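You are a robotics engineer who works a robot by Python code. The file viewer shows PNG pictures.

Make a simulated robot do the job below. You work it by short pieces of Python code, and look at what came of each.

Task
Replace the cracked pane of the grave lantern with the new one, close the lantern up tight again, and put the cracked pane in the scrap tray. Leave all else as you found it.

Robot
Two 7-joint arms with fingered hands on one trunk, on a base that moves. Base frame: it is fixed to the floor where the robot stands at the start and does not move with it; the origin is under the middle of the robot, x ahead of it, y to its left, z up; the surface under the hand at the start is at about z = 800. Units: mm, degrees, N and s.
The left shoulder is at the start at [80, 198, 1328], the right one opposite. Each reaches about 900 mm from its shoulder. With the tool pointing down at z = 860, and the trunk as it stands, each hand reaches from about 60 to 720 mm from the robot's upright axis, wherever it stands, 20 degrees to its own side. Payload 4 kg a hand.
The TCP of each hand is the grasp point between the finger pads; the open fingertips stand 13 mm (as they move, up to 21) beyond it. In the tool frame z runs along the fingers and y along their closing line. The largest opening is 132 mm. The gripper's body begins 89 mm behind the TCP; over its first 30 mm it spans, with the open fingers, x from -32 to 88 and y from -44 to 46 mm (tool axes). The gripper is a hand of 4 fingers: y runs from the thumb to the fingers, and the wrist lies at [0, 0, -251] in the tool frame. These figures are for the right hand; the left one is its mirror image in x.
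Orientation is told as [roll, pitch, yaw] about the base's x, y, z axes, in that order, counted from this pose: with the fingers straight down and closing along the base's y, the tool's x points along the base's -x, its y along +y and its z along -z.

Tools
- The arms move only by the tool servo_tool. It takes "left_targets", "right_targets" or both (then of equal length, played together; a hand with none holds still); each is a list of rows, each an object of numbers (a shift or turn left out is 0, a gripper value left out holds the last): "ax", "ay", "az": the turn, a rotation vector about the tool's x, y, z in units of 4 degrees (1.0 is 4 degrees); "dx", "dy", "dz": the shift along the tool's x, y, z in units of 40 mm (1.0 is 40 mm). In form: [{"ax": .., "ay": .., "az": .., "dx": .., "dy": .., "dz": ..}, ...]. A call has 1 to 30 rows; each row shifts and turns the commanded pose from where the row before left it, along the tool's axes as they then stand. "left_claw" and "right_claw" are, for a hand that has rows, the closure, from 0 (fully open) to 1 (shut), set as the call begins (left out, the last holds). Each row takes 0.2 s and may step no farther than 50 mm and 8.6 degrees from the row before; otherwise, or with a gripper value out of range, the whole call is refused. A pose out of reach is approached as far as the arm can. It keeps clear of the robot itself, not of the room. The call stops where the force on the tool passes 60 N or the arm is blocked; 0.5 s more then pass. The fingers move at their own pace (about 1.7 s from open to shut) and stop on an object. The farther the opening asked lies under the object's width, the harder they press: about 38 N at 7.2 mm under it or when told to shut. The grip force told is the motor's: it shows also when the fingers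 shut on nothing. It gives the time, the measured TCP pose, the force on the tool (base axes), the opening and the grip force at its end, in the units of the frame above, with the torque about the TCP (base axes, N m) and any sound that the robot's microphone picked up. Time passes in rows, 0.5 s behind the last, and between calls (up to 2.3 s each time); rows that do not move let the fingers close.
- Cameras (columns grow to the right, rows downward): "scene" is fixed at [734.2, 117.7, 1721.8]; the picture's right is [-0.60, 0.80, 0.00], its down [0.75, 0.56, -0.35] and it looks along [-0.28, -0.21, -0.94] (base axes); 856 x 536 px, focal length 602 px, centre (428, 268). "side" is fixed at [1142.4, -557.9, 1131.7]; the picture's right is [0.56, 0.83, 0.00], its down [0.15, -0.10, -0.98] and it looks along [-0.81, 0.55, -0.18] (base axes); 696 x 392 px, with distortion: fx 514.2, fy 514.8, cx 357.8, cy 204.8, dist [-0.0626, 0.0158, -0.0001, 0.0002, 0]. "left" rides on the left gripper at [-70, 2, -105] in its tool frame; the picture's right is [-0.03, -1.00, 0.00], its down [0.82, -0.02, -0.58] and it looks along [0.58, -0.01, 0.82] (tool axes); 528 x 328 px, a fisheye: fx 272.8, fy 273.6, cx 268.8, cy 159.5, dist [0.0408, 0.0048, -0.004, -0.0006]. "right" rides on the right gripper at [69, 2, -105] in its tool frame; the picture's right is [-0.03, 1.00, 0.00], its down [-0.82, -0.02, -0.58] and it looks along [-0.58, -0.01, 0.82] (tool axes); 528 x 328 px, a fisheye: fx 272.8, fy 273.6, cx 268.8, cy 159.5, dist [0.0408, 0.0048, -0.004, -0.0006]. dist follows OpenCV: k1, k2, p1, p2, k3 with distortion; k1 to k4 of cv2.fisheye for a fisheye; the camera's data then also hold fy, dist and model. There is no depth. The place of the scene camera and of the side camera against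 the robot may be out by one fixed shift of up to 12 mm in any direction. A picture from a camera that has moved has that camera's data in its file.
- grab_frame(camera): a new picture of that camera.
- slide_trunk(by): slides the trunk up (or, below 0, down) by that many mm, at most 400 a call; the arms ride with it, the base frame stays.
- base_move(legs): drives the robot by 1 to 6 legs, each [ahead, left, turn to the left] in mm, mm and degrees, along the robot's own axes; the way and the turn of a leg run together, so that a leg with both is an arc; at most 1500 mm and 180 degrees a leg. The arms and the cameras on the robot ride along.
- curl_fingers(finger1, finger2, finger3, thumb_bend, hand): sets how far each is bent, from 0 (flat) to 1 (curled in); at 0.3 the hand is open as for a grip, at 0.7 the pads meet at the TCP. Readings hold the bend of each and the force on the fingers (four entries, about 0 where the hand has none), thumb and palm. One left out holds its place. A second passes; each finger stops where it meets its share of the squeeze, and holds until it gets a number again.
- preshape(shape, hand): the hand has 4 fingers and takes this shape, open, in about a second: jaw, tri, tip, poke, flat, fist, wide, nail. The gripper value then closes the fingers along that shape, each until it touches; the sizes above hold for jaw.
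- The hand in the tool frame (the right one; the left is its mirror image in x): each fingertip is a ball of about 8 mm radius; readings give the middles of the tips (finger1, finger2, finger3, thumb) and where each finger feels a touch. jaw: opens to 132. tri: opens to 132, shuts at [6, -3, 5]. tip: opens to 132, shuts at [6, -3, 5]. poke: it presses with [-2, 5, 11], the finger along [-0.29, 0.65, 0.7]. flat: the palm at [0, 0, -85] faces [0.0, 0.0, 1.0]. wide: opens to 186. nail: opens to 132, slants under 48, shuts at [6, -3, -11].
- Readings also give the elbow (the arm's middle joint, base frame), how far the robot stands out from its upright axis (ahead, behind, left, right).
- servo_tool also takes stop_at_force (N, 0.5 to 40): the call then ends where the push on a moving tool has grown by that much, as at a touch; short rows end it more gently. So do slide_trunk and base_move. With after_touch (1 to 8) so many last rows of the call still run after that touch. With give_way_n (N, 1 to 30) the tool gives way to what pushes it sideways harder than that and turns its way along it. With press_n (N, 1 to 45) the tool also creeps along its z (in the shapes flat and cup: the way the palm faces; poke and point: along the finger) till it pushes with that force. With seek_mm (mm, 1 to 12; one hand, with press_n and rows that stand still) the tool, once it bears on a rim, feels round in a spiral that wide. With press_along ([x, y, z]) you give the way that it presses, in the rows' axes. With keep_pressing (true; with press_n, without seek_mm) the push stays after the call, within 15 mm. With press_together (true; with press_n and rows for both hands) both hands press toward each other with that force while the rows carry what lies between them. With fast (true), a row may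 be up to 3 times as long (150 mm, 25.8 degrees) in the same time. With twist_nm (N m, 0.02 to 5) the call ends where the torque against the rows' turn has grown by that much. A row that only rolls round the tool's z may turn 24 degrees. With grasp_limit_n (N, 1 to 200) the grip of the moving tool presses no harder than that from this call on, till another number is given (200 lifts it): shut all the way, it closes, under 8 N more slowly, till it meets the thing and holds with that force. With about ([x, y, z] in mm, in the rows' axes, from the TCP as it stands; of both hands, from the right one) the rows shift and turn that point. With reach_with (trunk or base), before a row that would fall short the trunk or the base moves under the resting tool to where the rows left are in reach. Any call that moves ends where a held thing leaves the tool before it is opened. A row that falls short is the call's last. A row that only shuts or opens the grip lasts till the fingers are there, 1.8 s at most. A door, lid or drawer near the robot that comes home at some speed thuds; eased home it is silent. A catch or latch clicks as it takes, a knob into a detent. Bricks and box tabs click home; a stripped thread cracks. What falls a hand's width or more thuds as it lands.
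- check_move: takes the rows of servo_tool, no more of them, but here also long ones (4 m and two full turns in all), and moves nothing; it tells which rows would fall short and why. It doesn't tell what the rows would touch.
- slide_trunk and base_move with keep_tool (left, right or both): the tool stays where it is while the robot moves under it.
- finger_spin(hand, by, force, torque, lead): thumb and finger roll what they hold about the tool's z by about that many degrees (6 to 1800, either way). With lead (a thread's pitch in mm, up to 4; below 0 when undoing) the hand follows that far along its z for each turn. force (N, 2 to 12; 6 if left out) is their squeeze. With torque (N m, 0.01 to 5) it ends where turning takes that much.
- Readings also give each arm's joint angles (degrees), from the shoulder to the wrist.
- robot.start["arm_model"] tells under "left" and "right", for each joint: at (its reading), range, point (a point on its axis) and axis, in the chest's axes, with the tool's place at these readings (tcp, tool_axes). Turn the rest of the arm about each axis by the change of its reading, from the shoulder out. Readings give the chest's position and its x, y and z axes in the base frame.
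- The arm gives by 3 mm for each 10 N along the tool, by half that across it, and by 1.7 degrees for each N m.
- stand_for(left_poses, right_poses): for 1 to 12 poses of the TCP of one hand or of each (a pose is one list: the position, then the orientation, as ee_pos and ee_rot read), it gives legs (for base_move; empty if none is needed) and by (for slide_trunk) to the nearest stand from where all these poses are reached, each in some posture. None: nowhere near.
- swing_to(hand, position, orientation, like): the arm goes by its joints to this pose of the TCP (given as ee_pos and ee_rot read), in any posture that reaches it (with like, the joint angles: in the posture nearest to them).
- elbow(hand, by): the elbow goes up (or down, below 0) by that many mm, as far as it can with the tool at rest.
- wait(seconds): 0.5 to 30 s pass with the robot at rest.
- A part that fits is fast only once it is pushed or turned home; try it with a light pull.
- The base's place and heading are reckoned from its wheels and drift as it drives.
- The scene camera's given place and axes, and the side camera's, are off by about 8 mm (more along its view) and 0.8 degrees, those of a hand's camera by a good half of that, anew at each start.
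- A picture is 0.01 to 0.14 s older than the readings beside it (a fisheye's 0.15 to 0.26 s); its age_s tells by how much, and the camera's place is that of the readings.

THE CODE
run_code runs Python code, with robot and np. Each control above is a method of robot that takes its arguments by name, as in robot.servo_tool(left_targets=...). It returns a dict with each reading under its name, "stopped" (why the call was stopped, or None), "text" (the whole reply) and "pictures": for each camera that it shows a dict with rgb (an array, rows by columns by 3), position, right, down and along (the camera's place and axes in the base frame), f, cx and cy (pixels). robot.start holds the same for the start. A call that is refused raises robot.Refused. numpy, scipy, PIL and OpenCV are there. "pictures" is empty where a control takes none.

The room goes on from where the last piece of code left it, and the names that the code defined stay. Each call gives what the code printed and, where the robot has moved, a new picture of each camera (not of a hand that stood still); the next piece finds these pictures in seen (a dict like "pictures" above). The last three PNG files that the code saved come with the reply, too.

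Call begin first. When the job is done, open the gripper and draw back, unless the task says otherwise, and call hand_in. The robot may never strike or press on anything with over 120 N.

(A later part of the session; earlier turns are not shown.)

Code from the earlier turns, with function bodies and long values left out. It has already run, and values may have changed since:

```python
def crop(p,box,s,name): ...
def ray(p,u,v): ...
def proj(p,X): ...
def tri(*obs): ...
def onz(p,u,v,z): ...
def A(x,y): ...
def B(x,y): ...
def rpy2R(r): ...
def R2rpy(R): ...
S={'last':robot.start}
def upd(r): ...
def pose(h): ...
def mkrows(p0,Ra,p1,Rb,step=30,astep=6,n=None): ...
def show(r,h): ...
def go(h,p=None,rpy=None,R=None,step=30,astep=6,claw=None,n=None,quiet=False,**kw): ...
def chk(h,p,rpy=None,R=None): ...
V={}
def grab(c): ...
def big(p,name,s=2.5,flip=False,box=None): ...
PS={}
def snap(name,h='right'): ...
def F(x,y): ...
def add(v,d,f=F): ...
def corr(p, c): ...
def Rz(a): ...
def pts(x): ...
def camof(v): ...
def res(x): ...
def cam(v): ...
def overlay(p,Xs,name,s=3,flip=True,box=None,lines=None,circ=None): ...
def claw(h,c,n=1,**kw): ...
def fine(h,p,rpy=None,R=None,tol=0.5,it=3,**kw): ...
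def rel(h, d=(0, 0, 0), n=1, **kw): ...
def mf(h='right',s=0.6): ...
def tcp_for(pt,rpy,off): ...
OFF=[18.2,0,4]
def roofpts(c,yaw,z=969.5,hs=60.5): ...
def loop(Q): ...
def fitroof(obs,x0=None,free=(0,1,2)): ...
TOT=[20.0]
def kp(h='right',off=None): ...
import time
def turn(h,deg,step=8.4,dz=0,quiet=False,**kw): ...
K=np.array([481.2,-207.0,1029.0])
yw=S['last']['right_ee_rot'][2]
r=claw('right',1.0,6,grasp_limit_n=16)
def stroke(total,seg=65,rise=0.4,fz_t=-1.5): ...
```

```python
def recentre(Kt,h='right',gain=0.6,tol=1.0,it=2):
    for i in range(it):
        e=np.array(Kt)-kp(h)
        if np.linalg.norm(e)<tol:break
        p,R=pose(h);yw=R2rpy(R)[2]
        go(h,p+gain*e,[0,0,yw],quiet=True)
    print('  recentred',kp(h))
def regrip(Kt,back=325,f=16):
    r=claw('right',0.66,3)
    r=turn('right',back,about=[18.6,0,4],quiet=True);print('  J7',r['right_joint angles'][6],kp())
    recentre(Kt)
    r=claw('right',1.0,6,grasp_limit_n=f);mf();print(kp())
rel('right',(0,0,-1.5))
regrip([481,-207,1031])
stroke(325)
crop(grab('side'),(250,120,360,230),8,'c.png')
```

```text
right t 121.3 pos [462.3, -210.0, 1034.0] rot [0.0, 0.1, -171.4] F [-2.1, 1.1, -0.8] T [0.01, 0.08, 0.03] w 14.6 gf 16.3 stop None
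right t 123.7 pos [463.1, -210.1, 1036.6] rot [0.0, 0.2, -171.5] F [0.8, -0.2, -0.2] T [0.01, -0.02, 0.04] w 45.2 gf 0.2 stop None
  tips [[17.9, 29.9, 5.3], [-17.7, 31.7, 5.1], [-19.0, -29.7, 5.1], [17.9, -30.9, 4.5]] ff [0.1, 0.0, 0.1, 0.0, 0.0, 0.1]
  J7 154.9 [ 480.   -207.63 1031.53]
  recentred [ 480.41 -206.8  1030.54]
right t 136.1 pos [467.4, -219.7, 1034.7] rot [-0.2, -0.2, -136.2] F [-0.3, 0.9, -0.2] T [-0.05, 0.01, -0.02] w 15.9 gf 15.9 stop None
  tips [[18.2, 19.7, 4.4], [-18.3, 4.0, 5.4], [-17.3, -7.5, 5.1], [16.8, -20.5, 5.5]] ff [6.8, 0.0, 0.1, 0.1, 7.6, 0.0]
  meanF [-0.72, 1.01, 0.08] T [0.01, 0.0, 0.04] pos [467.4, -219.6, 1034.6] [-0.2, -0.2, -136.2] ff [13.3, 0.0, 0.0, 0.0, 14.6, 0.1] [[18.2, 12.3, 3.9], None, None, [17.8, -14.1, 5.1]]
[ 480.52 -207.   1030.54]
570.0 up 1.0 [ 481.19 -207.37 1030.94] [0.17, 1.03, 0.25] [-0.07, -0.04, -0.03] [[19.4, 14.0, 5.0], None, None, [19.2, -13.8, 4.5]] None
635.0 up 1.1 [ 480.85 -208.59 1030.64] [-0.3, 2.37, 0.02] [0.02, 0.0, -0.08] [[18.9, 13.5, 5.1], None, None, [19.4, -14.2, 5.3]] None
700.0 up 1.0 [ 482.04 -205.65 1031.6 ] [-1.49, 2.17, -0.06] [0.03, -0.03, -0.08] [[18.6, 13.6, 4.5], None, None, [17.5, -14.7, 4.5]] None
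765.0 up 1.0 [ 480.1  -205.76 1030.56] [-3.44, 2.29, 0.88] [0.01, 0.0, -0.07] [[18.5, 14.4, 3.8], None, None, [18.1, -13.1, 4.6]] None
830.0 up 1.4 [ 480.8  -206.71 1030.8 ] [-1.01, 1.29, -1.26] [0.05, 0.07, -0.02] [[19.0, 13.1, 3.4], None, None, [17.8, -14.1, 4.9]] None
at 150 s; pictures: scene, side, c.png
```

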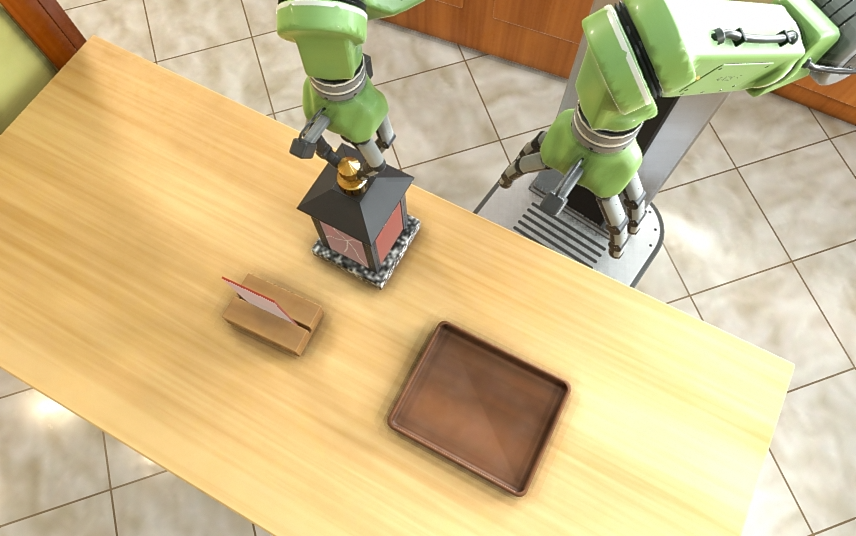

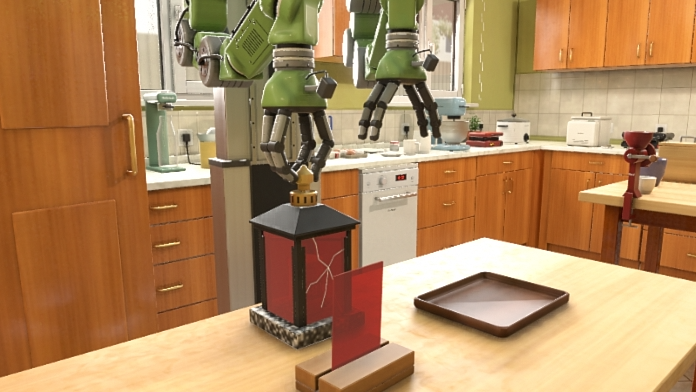

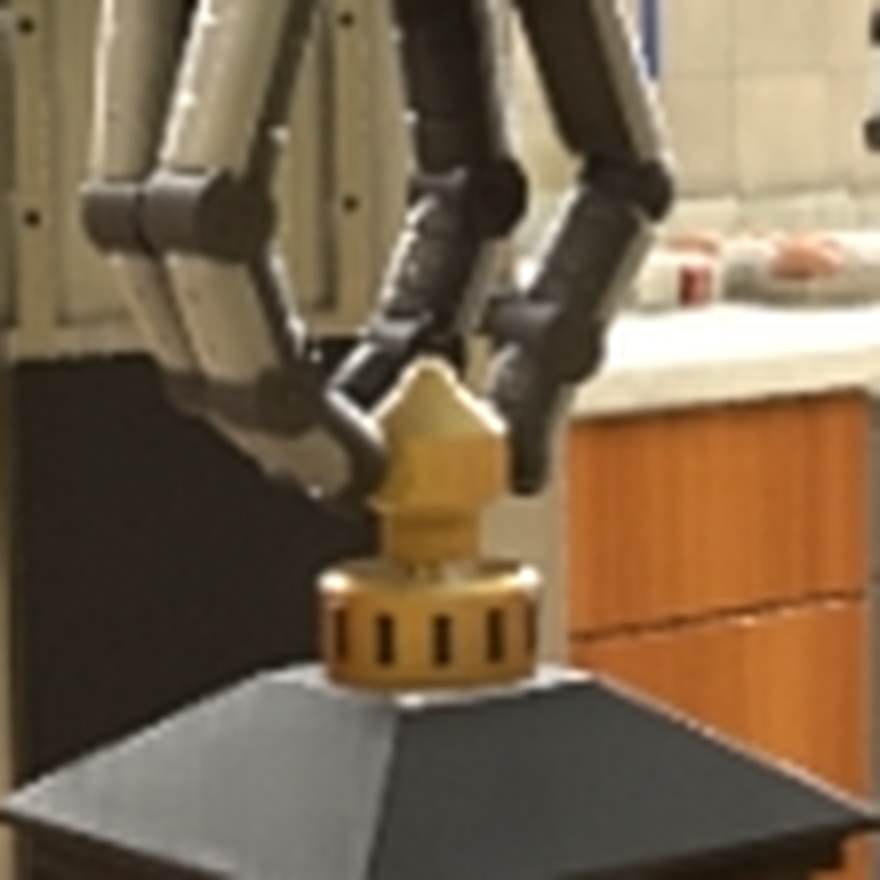

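```python
for i in range(3):
    r=rel('right',(0,0,2));r=mf();print(kp())
    if r['right_mean force'][2]<-3.5:break
crop(grab('side'),(250,120,360,230),8,'c.png')
```

```text
right t 150.5 pos [462.7, -209.5, 1035.2] rot [0.0, -0.1, -171.5] F [-1.0, 1.6, -4.9] T [0.06, 0.14, 0.01] w 14.5 gf 16.2 stop None
  meanF [-0.8, 2.06, -5.19] T [0.03, 0.11, 0.04] pos [462.8, -209.6, 1035.2] [0.0, -0.1, -171.5] ff [13.1, 0.0, 0.0, 0.1, 15.3, 0.0] [[18.4, 12.6, 4.4], None, None, [17.8, -14.5, 5.4]]
[ 480.79 -206.91 1031.17]
at 151 s; pictures: scene, side, c.png
```

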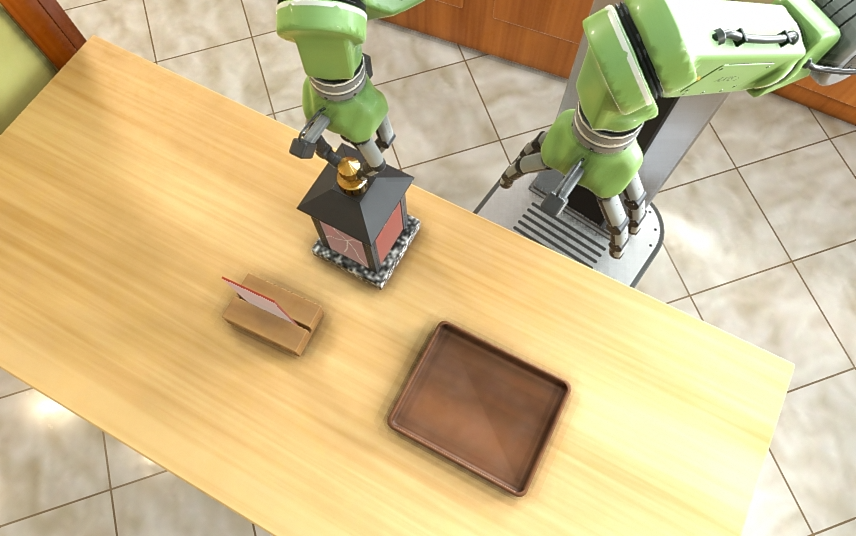

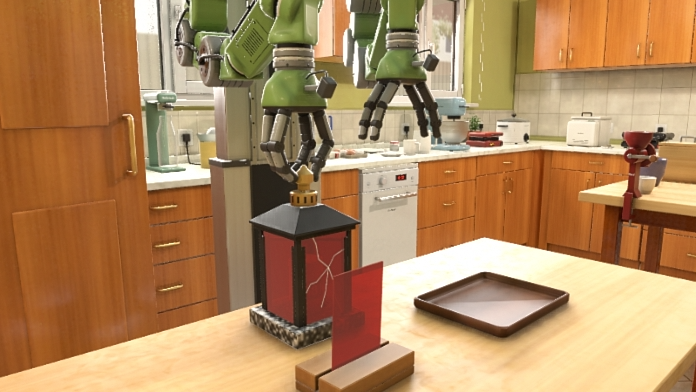

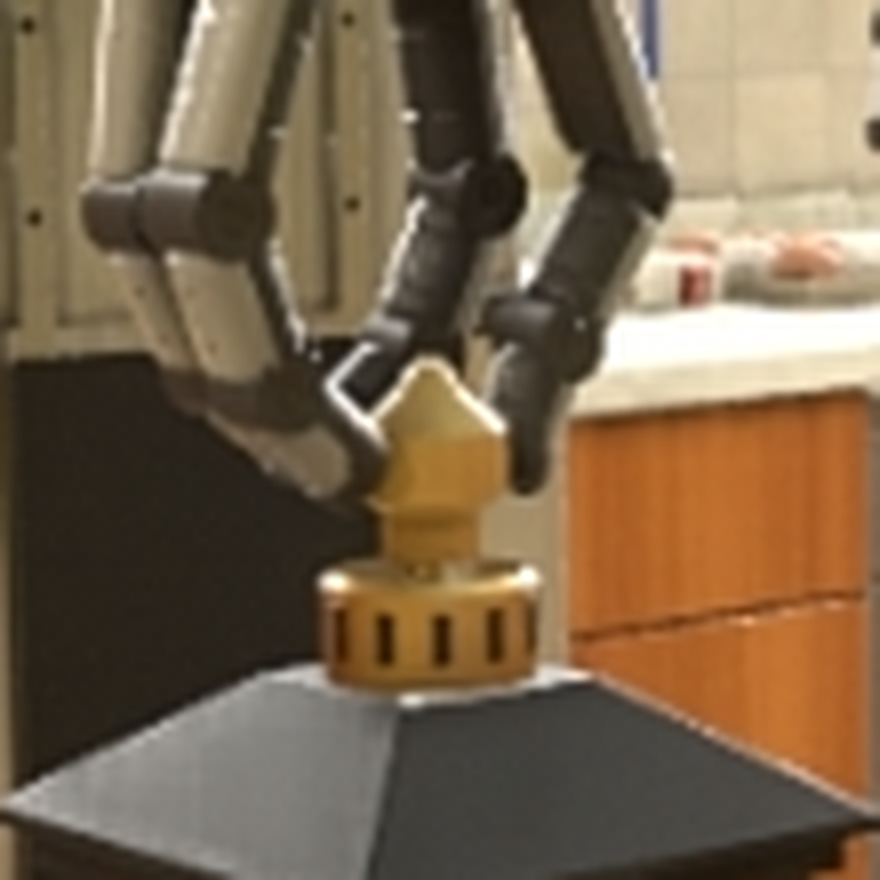

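```python
rel('right',(0,0,-4),n=2)
regrip([481,-207,1030.5])
stroke(325,rise=0.3)
SD=[grab('side')]
crop(SD[-1],(250,120,360,230),8,'c.png')
```

```text
right t 152.0 pos [463.1, -209.6, 1034.5] rot [0.1, 0.2, -171.5] F [-4.2, 1.3, 0.6] T [0.06, 0.04, 0.01] w 14.6 gf 16.3 stop None
right t 154.9 pos [463.2, -210.5, 1043.3] rot [0.2, 0.1, -171.5] F [-0.5, 0.0, 0.0] T [-0.02, 0.02, -0.01] w 44.2 gf 0.1 stop None
  tips [[17.3, 29.9, 4.6], [-18.1, 29.3, 5.1], [-18.9, -29.9, 6.1], [17.8, -30.2, 5.2]] ff [0.1, 0.1, 0.0, 0.0, 0.1, 0.1]
  J7 155.3 [ 481.43 -206.3  1033.2 ]
  recentred [ 482.03 -207.91 1029.8 ]
right t 167.7 pos [468.8, -219.5, 1035.3] rot [0.2, 0.0, -136.6] F [0.2, 0.8, -0.6] T [-0.03, 0.04, -0.02] w 15.1 gf 15.5 stop None
  tips [[18.1, 17.5, 5.7], [-18.6, 7.5, 4.2], [-17.8, -3.2, 5.3], [18.1, -20.1, 5.4]] ff [13.6, 0.1, 0.1, 0.0, 14.1, 0.0]
  meanF [-0.49, 0.45, 0.26] T [0.01, 0.06, -0.01] pos [468.8, -219.5, 1035.3] [0.2, 0.0, -136.6] ff [13.8, 0.0, 0.1, 0.0, 14.0, 0.1] [[17.9, 12.1, 5.0], None, None, [17.8, -15.5, 5.7]]
[ 482.03 -207.01 1031.3 ]
895.0 up 1.0 [ 480.87 -207.54 1031.36] [0.18, 0.07, 0.37] [-0.02, 0.03, -0.01] [[17.3, 12.7, 5.8], None, None, [18.8, -14.8, 4.8]] None
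960.0 up 1.0 [ 481.21 -207.17 1032.16] [-1.16, 2.08, -2.82] [0.04, -0.09, -0.04] [[18.1, 14.1, 4.8], None, None, [18.0, -14.3, 5.2]] None
1025.0 up -0.2 [ 480.83 -207.52 1032.14] [-3.8, 0.83, -0.64] [0.05, 0.01, -0.09] [[19.1, 14.0, 4.3], None, None, [17.4, -13.1, 5.6]] None
1090.0 up 0.6 [ 480.16 -205.81 1032.64] [0.94, 0.7, -2.42] [0.06, 0.03, 0.0] [[18.9, 12.7, 4.6], None, None, [17.9, -14.1, 5.0]] None
1155.0 up -0.1 [ 481.48 -207.54 1032.5 ] [0.46, 1.19, -3.37] [0.02, 0.09, -0.02] [[18.9, 12.8, 5.2], None, None, [17.9, -13.8, 5.0]] None
at 182 s; pictures: scene, side, c.png
```

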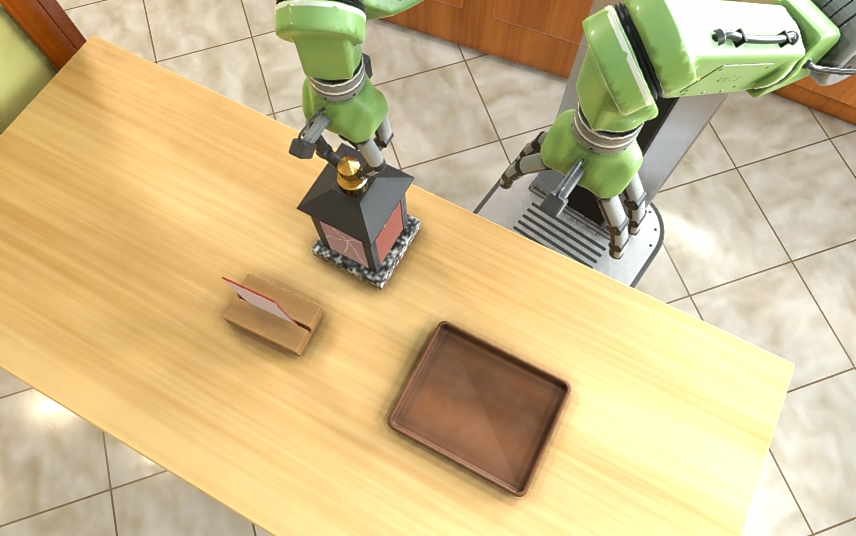

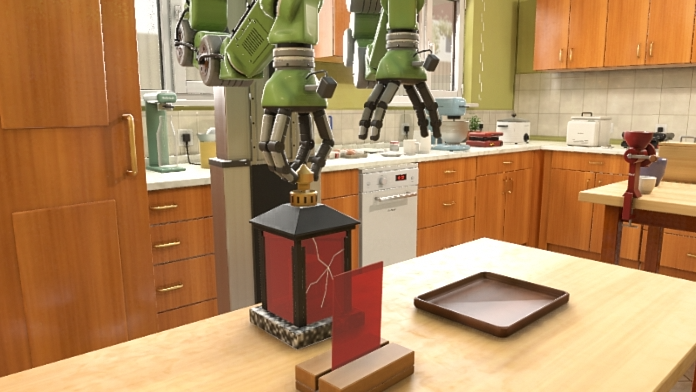

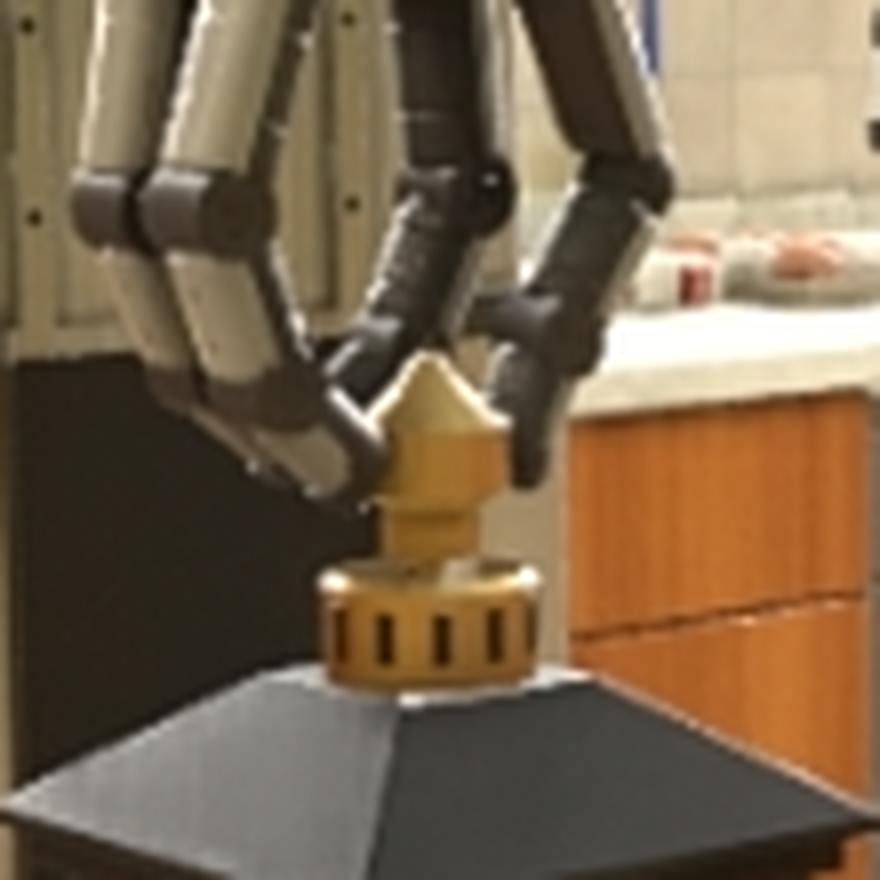

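```python
rel('right',(0,0,-2),n=1)
regrip([481,-207,1031.5])
stroke(325,rise=0.3)
SD.append(grab('side'))
crop(SD[-1],(250,120,360,230),8,'c.png')
```

```text
right t 182.3 pos [463.7, -210.1, 1036.3] rot [-0.1, -0.2, -171.6] F [-0.8, 1.0, -0.3] T [0.01, 0.04, 0.01] w 14.6 gf 16.7 stop None
right t 184.0 pos [462.5, -210.3, 1034.1] rot [-0.1, -0.2, -171.6] F [0.0, 0.1, 0.4] T [-0.01, -0.01, 0.03] w 44.9 gf 0.0 stop None
  tips [[18.2, 31.6, 4.5], [-18.3, 30.2, 5.0], [-17.6, -30.1, 5.9], [18.0, -30.6, 5.6]] ff [0.1, 0.0, 0.0, 0.0, 0.0, 0.0]
  J7 153.1 [ 481.01 -206.69 1033.67]
  recentred [ 481.   -206.48 1030.37]
right t 196.5 pos [467.7, -218.4, 1034.8] rot [0.0, -0.1, -136.5] F [-0.6, 0.4, 0.4] T [-0.04, 0.05, 0.0] w 15.1 gf 16.3 stop None
  tips [[18.1, 19.2, 4.2], [-18.6, 4.7, 3.0], [-17.4, -5.4, 4.8], [17.7, -18.4, 5.4]] ff [13.4, 0.1, 0.0, 0.0, 14.8, 0.0]
  meanF [-0.86, 1.07, 0.09] T [-0.03, 0.04, 0.03] pos [467.7, -218.4, 1034.8] [0.0, -0.2, -136.5] ff [13.4, 0.0, 0.1, 0.1, 14.9, 0.0] [[18.3, 13.0, 4.1], None, None, [17.8, -13.3, 5.5]]
[ 480.89 -205.88 1030.74]
1220.0 up 0.9 [ 480.95 -206.57 1030.9 ] [-2.67, 1.28, 0.04] [-0.04, 0.04, 0.02] [[18.8, 13.8, 4.2], None, None, [18.4, -14.0, 4.9]] None
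1285.0 up 0.9 [ 481.23 -208.69 1030.47] [-1.39, -0.19, -2.07] [-0.01, -0.07, 0.02] [[18.3, 14.8, 4.6], None, None, [18.2, -12.8, 4.8]] None
1350.0 up 0.1 [ 481.14 -207.55 1031.67] [0.94, 0.38, 0.16] [0.03, -0.01, 0.0] [[18.2, 14.6, 4.1], None, None, [18.4, -12.9, 5.3]] None
1415.0 up 1.0 [ 482.11 -205.71 1030.83] [-0.37, -0.81, 2.4] [-0.06, -0.02, -0.02] [[18.9, 14.5, 3.8], None, None, [18.3, -13.0, 5.6]] None
1480.0 up 1.5 [ 480.21 -206.45 1033.43] [0.03, 2.37, -0.53] [0.05, -0.01, 0.07] [[18.1, 13.4, 3.7], None, None, [18.0, -12.8, 5.2]] None
at 210 s; pictures: scene, side, c.png
```

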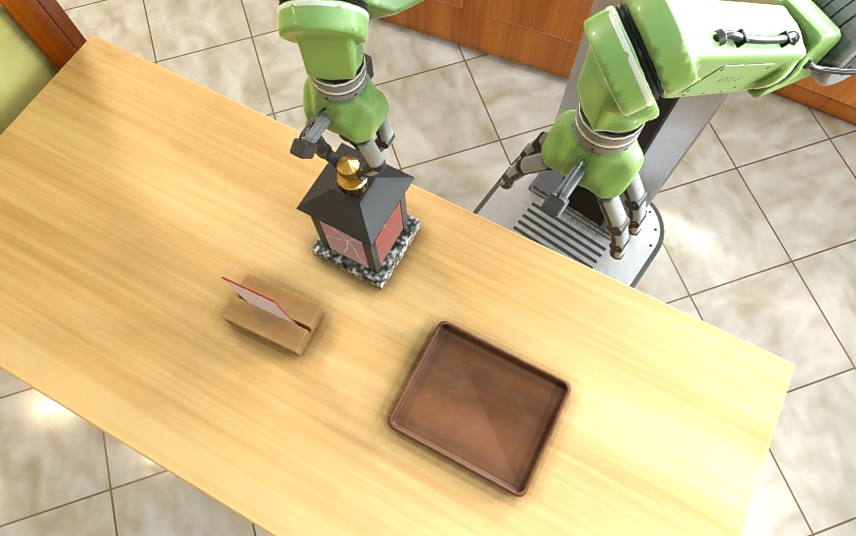

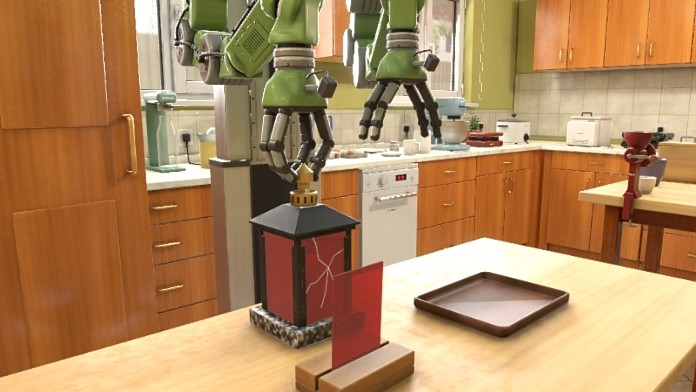

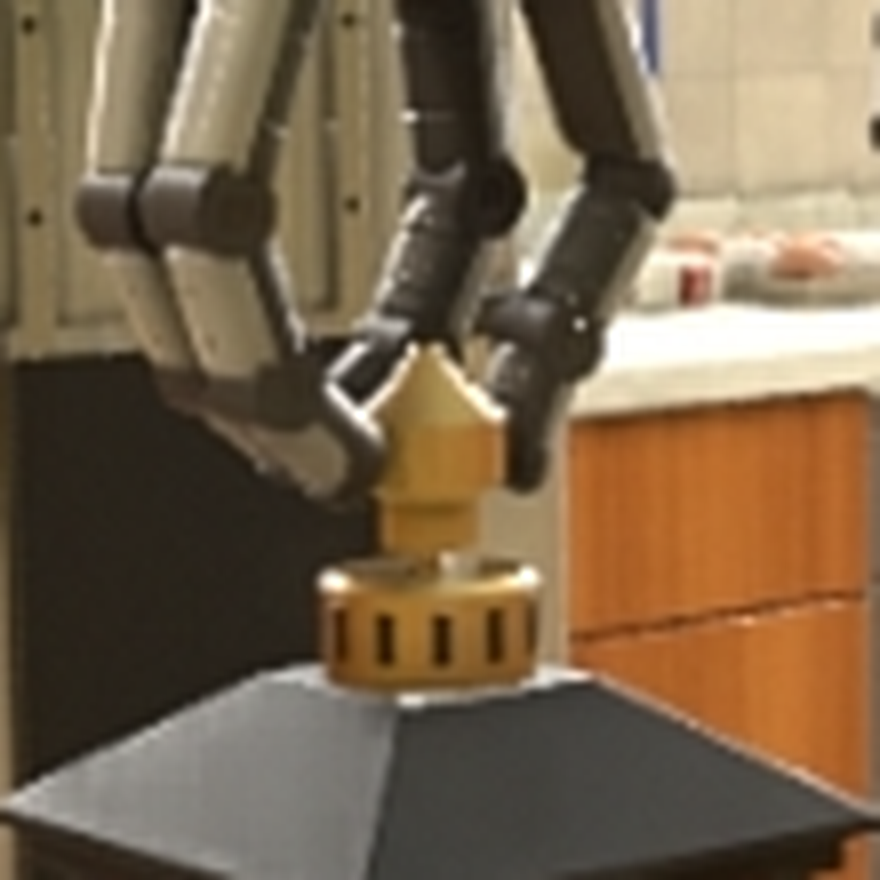

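```python
def pulltest(maxn=5):
    z0=kp()[2];n=0
    for i in range(maxn):
        r=robot.servo_tool(right_targets=[dict(dz=-1.5/40)]);n+=1
        r=upd(robot.wait(seconds=0.5));print('  pull',kp(),r['right_mean force'])
        if r['right_mean force'][2]<-2.8:
            upd(robot.servo_tool(right_targets=[dict(dz=1.5*n/40)]));return False
    return True
free=pulltest();print(free)
SD.append(grab('side'))
crop(SD[-1],(250,120,360,230),8,'c.png')
```

```text
pull [ 480.62 -206.39 1034.43] [-0.81, 2.58, -0.84]
  pull [ 481.91 -207.3  1037.  ] [-0.12, -0.09, -0.51]
  pull [ 481.01 -206.9  1039.4 ] [0.1, 0.17, -0.63]
  pull [ 480.81 -206.6  1041.5 ] [0.58, -0.49, -0.5]
  pull [ 481.71 -206.49 1042.1 ] [0.01, 0.3, -0.48]
True
at 216 s; pictures: scene, right, side, c.png
```

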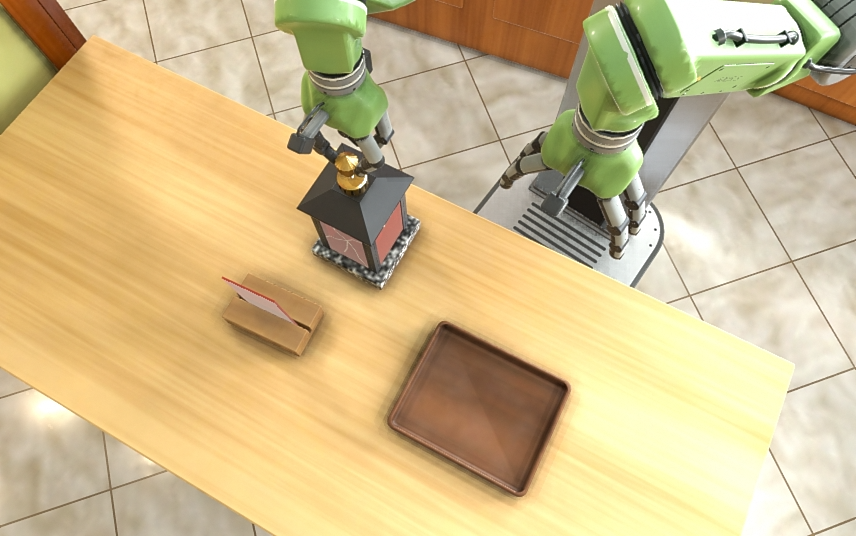

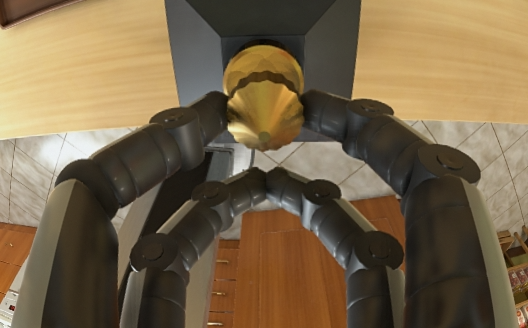

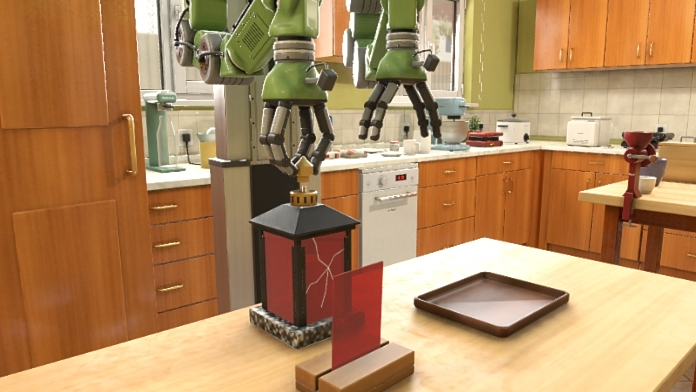

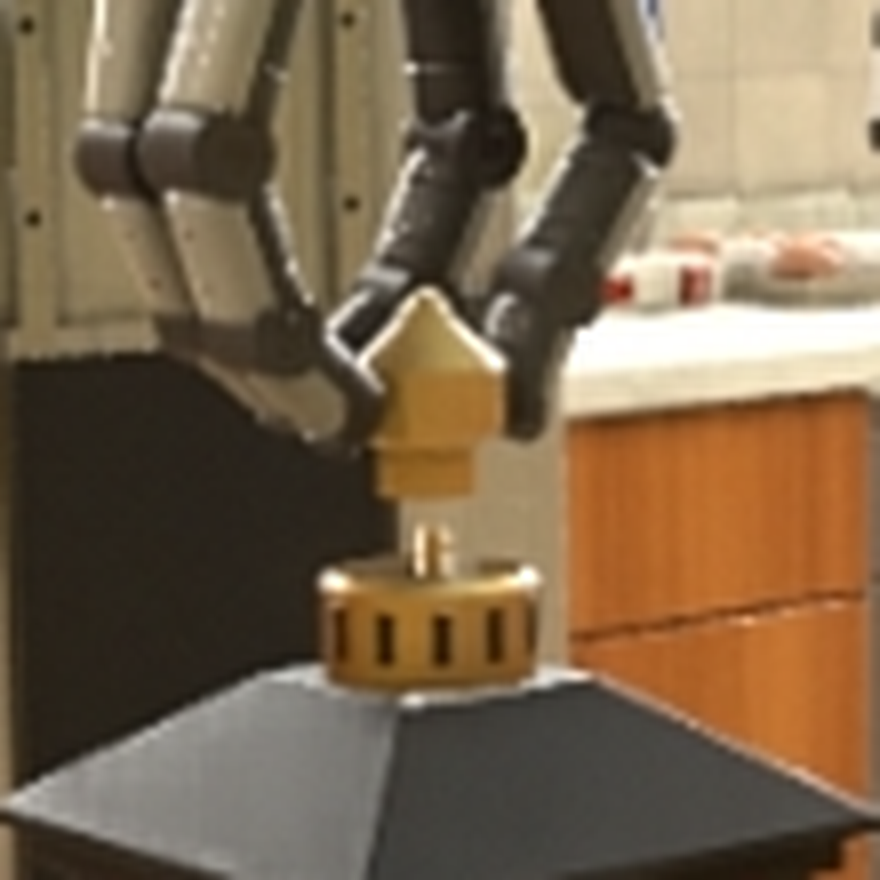

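```python
snap('rk0');KOFF0=kp().copy();print(KOFF0,PS['rk0'][0])
big(V['rk0'],'a.png',3,True)
rel('right',(0,0,30),n=4)
go('right',[480,-300,1075],[0,0,98],step=20)
go('right',tcp_for([480,-385,1000],[0,0,8],OFF),[0,0,8],step=20)
go('right',tcp_for([480,-385,850],[0,0,8],OFF),[0,0,8],step=20);mf()
snap('rk1');big(V['rk1'],'b.png',3,True)
```

```text
[ 481.71 -206.5  1042.1 ] [ 463.7 -209.1 1046.1]
right t 217.7 pos [463.8, -210.7, 1075.1] rot [0.4, 0.1, -171.7] F [-0.1, -1.3, -0.3] T [-0.01, 0.03, 0.02] w 14.7 gf 15.8 stop None
right t 221.4 pos [478.8, -299.5, 1076.1] rot [0.0, -0.5, 98.1] F [0.4, 0.0, -1.6] T [0.0, -0.01, 0.0] w 14.7 gf 16.0 stop None
right t 225.2 pos [497.8, -383.2, 1001.9] rot [0.0, 0.1, 8.0] F [-0.4, -0.1, -1.1] T [0.0, -0.03, 0.02] w 14.7 gf 15.8 stop None
right t 227.2 pos [497.5, -381.7, 855.9] rot [0.1, 0.2, 8.1] F [-0.1, 0.2, 0.1] T [-0.03, -0.01, 0.01] w 14.7 gf 16.1 stop None
  meanF [-0.14, 0.14, -0.49] T [0.03, -0.04, 0.0] pos [497.1, -381.2, 855.3] [0.0, 0.1, 8.1] ff [14.8, 0.1, 0.1, 0.0, 14.8, 0.1] [[17.9, 14.6, 3.5], None, None, [17.5, -12.9, 4.8]]
at 228 s; pictures: scene, right, side, a.png, b.png
```

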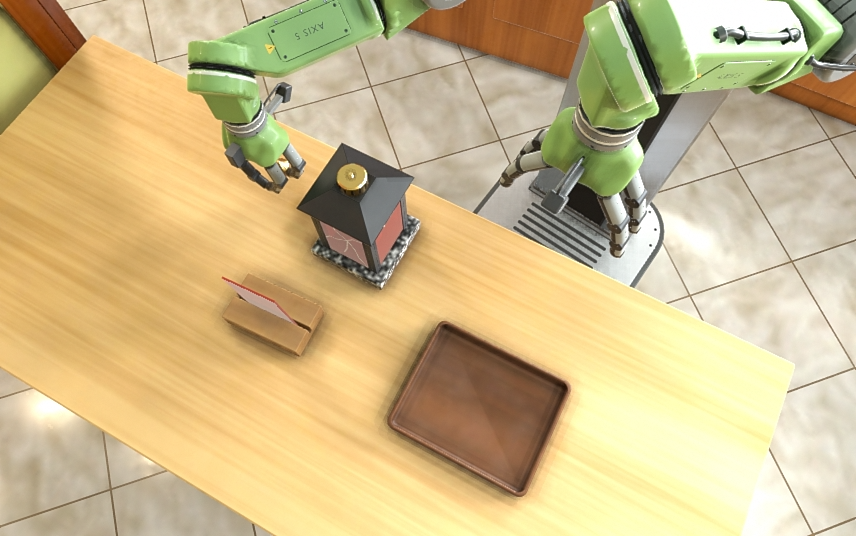

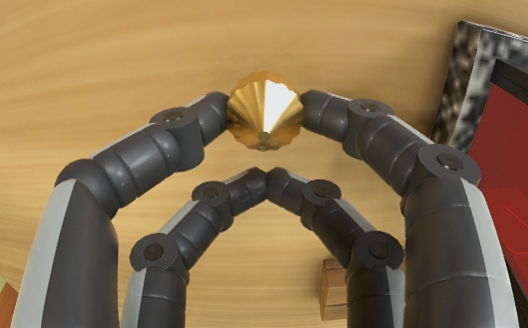

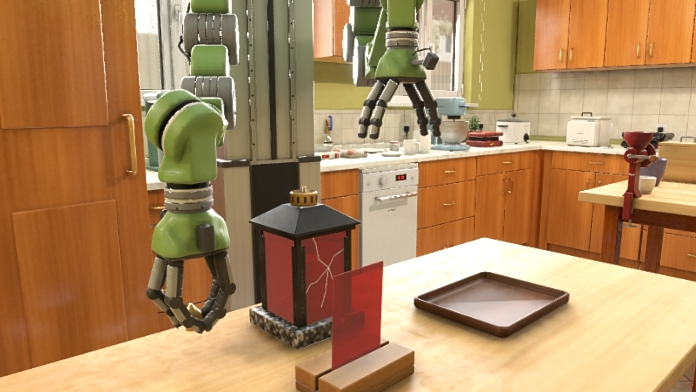

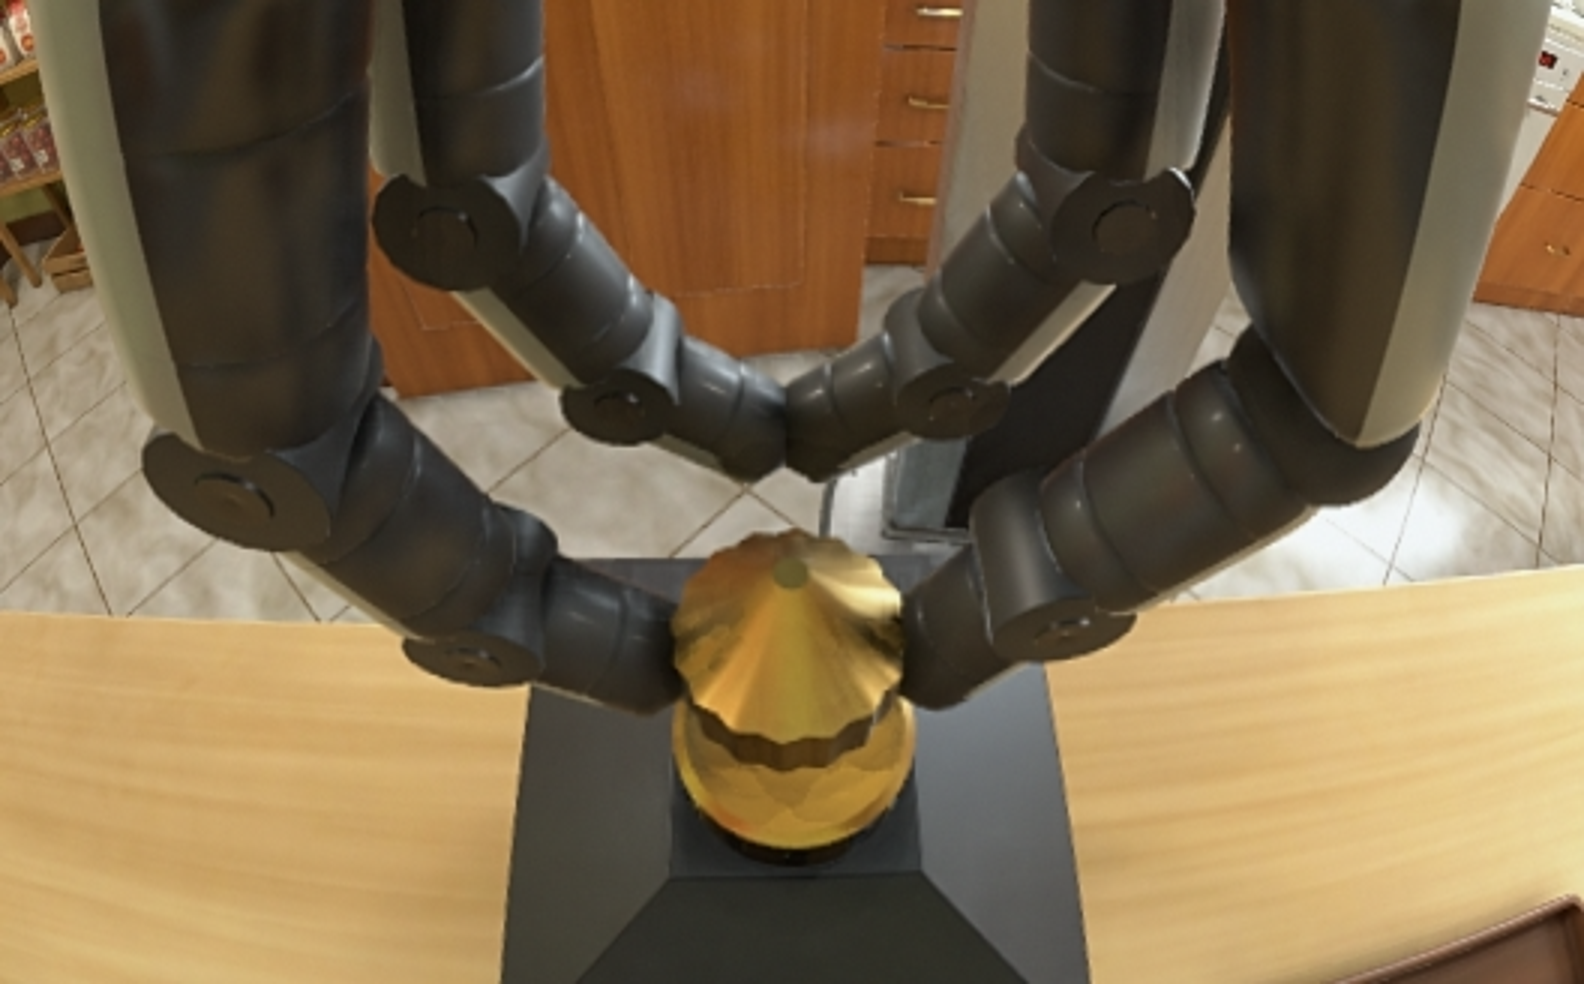

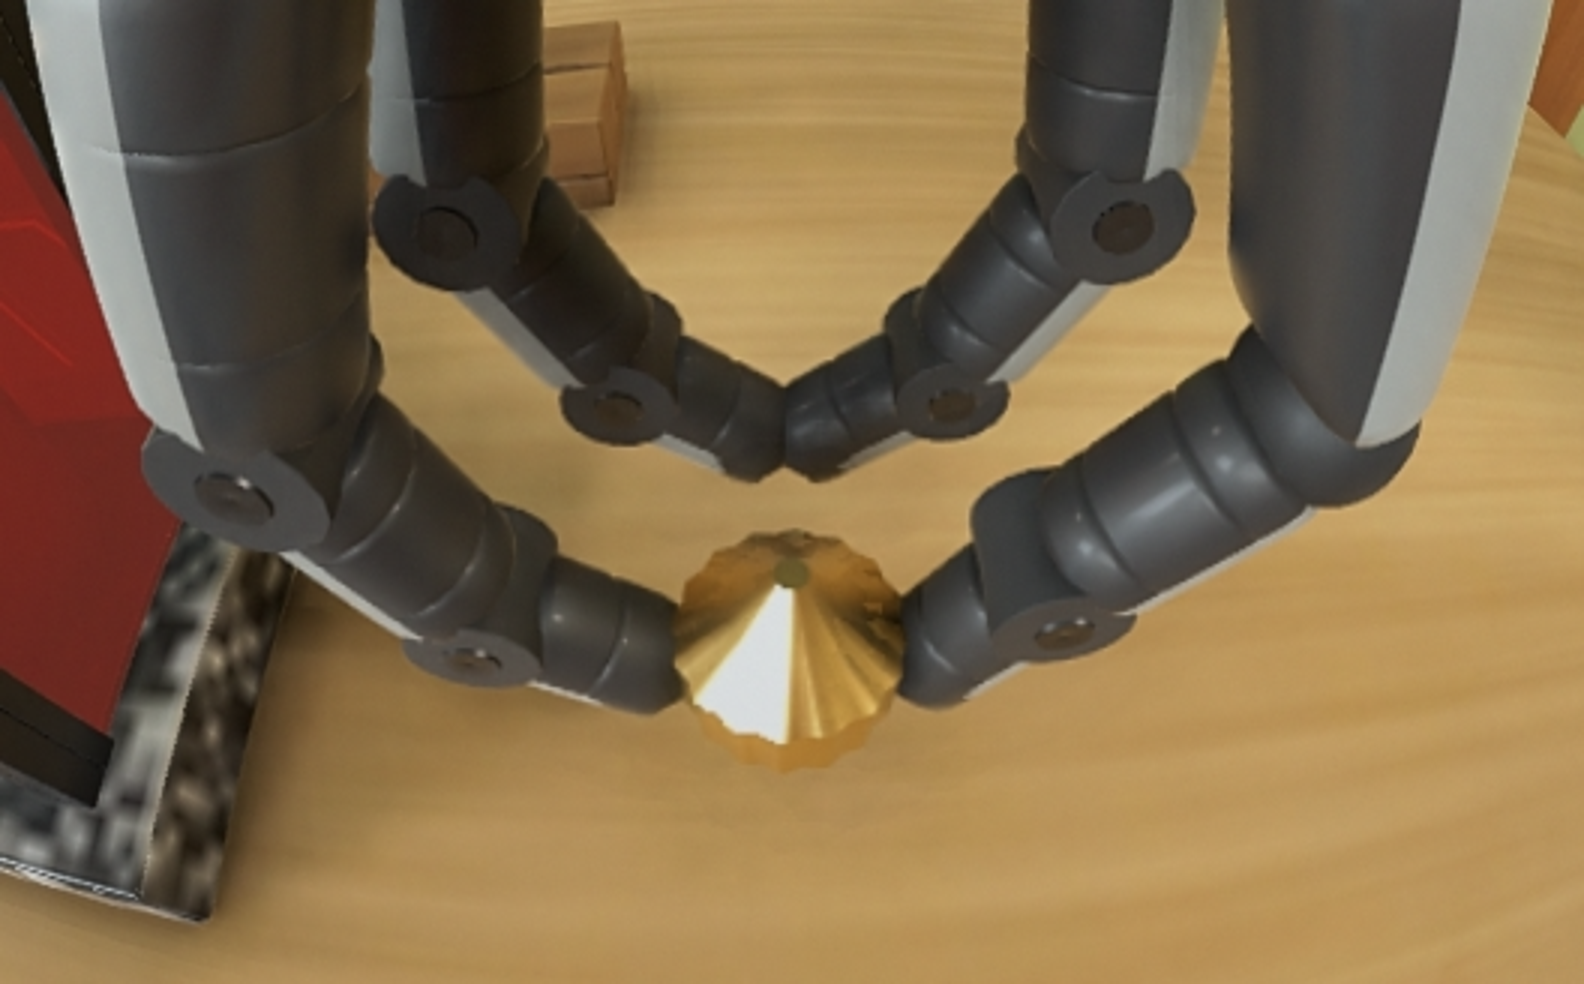

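```python
rel('right',(0,0,-20),n=4,stop_at_force=3)
r=rel('right',(0,0,-24),n=20,stop_at_force=2.5);mf()
crop(grab('side'),(130,270,250,370),8,'c.png')
```

```text
right t 230.2 pos [498.7, -381.4, 836.6] rot [0.0, 0.1, 8.0] F [-0.1, -0.4, -0.7] T [0.0, 0.01, -0.02] w 14.7 gf 15.9 stop None
right t 233.6 pos [499.1, -382.5, 821.8] rot [0.0, 0.1, 8.1] F [-0.1, -0.3, 0.3] T [0.01, 0.01, 0.0] w 14.7 gf 16.4 stop stopped in row 15 (right hand): the force on the tool changed by as much as was asked; the commanded pose now lies on the row's line, as far along as the tool got
  meanF [-0.18, -0.17, -0.65] T [-0.02, -0.02, -0.02] pos [499.7, -382.9, 823.6] [0.0, 0.1, 8.1] ff [15.1, 0.0, 0.0, 0.1, 15.1, 0.0] [[18.4, 15.3, 4.2], None, None, [18.2, -13.5, 5.3]]
at 234 s; pictures: scene, right, side, c.png
```

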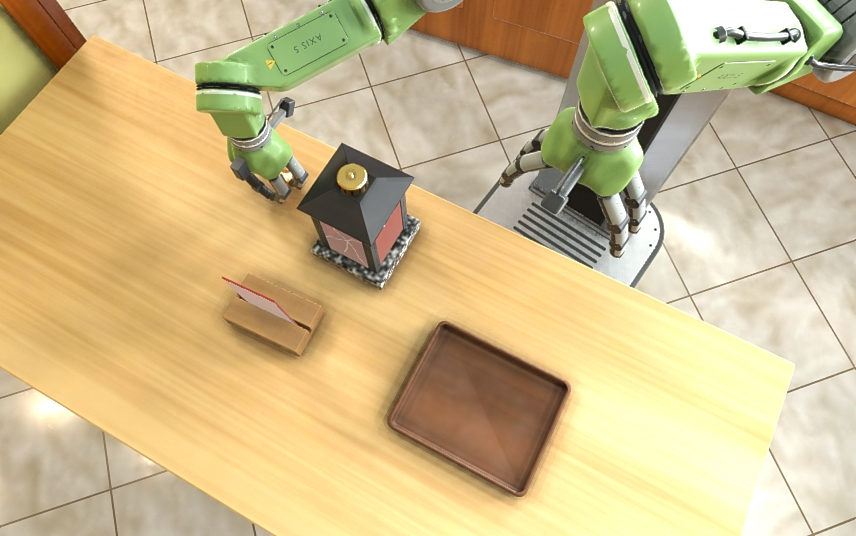

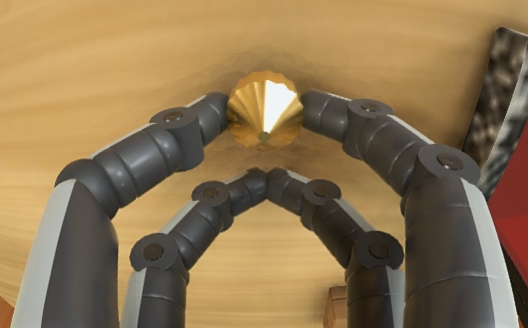

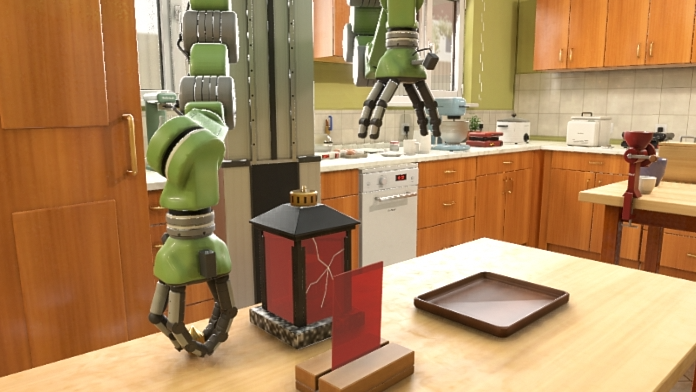

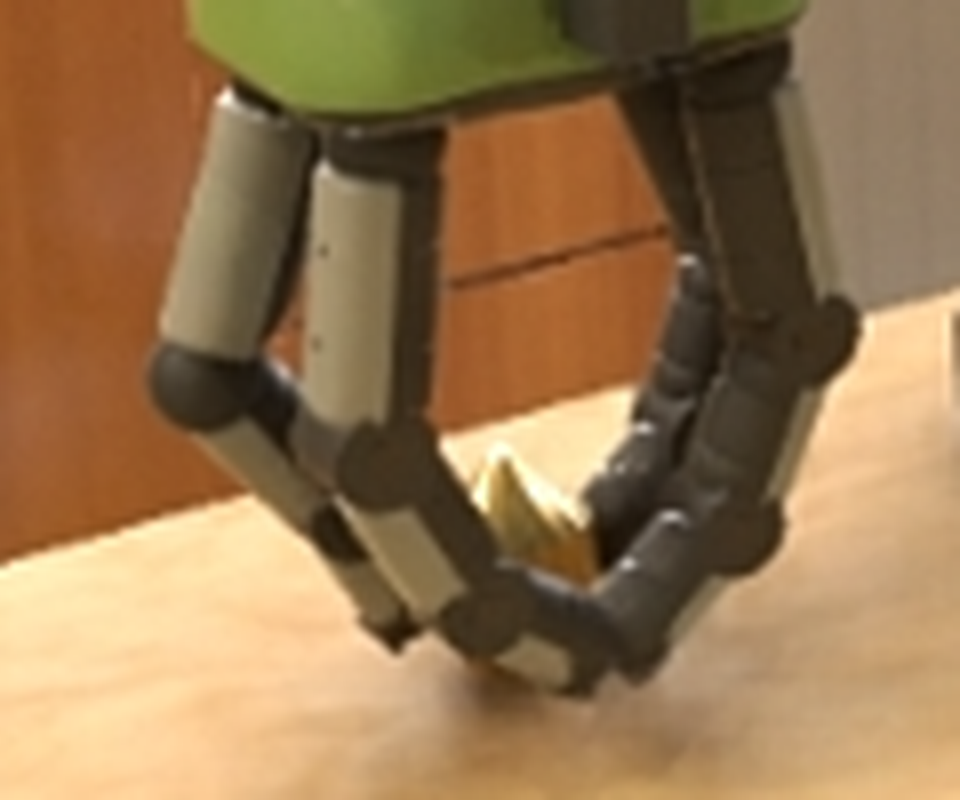

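```python
for i in range(4):
    rel('right',(0,0,-1.2));r=mf()
    if r['right_mean force'][2]>0.3:break
KNOB_T=kp().copy();KNOB_POSE=pose('right');print(KNOB_T)
r=claw('right',0.62,4)
snap('rk2');big(V['rk2'],'b.png',3,True)
rel('right',(0,0,60),n=6)
snap('rk3')
crop(grab('side'),(130,270,250,370),8,'c.png')
```

```text
right t 234.8 pos [499.9, -381.4, 822.0] rot [0.0, 0.1, 8.0] F [0.3, -0.2, -0.6] T [0.02, 0.01, 0.0] w 14.7 gf 15.6 stop None
  meanF [0.3, 0.24, -0.92] T [-0.03, 0.0, -0.02] pos [500.0, -381.4, 822.1] [0.0, 0.1, 8.1] ff [14.9, 0.0, 0.1, 0.1, 15.0, 0.0] [[17.8, 15.4, 3.6], None, None, [18.5, -13.9, 4.8]]
right t 235.9 pos [499.6, -381.9, 821.9] rot [0.0, 0.1, 8.1] F [0.3, -0.3, 0.3] T [-0.01, -0.04, -0.02] w 14.0 gf 16.0 stop None
  meanF [0.16, -0.02, -0.48] T [-0.02, -0.01, -0.01] pos [499.6, -381.9, 821.9] [0.0, 0.1, 8.1] ff [14.7, 0.0, 0.0, 0.1, 14.8, 0.1] [[17.5, 13.7, 4.1], None, None, [18.3, -12.5, 5.5]]
right t 237.1 pos [499.4, -382.3, 821.8] rot [0.0, 0.1, 8.1] F [0.8, 0.4, 3.0] T [0.01, 0.03, 0.01] w 14.0 gf 16.0 stop None
  meanF [-0.03, 0.86, 2.4] T [-0.01, 0.04, 0.0] pos [499.3, -382.3, 821.8] [0.0, 0.1, 8.0] ff [15.9, 0.0, 0.0, 0.1, 15.0, 0.0] [[17.5, 12.9, 4.3], None, None, [17.8, -13.2, 5.5]]
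[ 481.27 -384.83  817.83]
right t 239.7 pos [499.8, -383.1, 820.3] rot [0.0, 0.1, 8.1] F [-0.3, -0.6, 0.0] T [0.0, -0.01, -0.03] w 49.7 gf 0.1 stop None
  tips [[18.7, 34.1, 5.1], [-18.0, 33.0, 5.1], [-18.1, -33.3, 5.1], [19.4, -32.9, 4.5]] ff [0.0, 0.0, 0.0, 0.0, 0.0, 0.0]
right t 241.8 pos [499.2, -381.7, 880.7] rot [0.0, 0.1, 8.1] F [0.1, 0.3, -0.3] T [0.0, 0.03, 0.04] w 49.7 gf 0.1 stop None
at 242 s; pictures: scene, right, side, b.png, c.png
```

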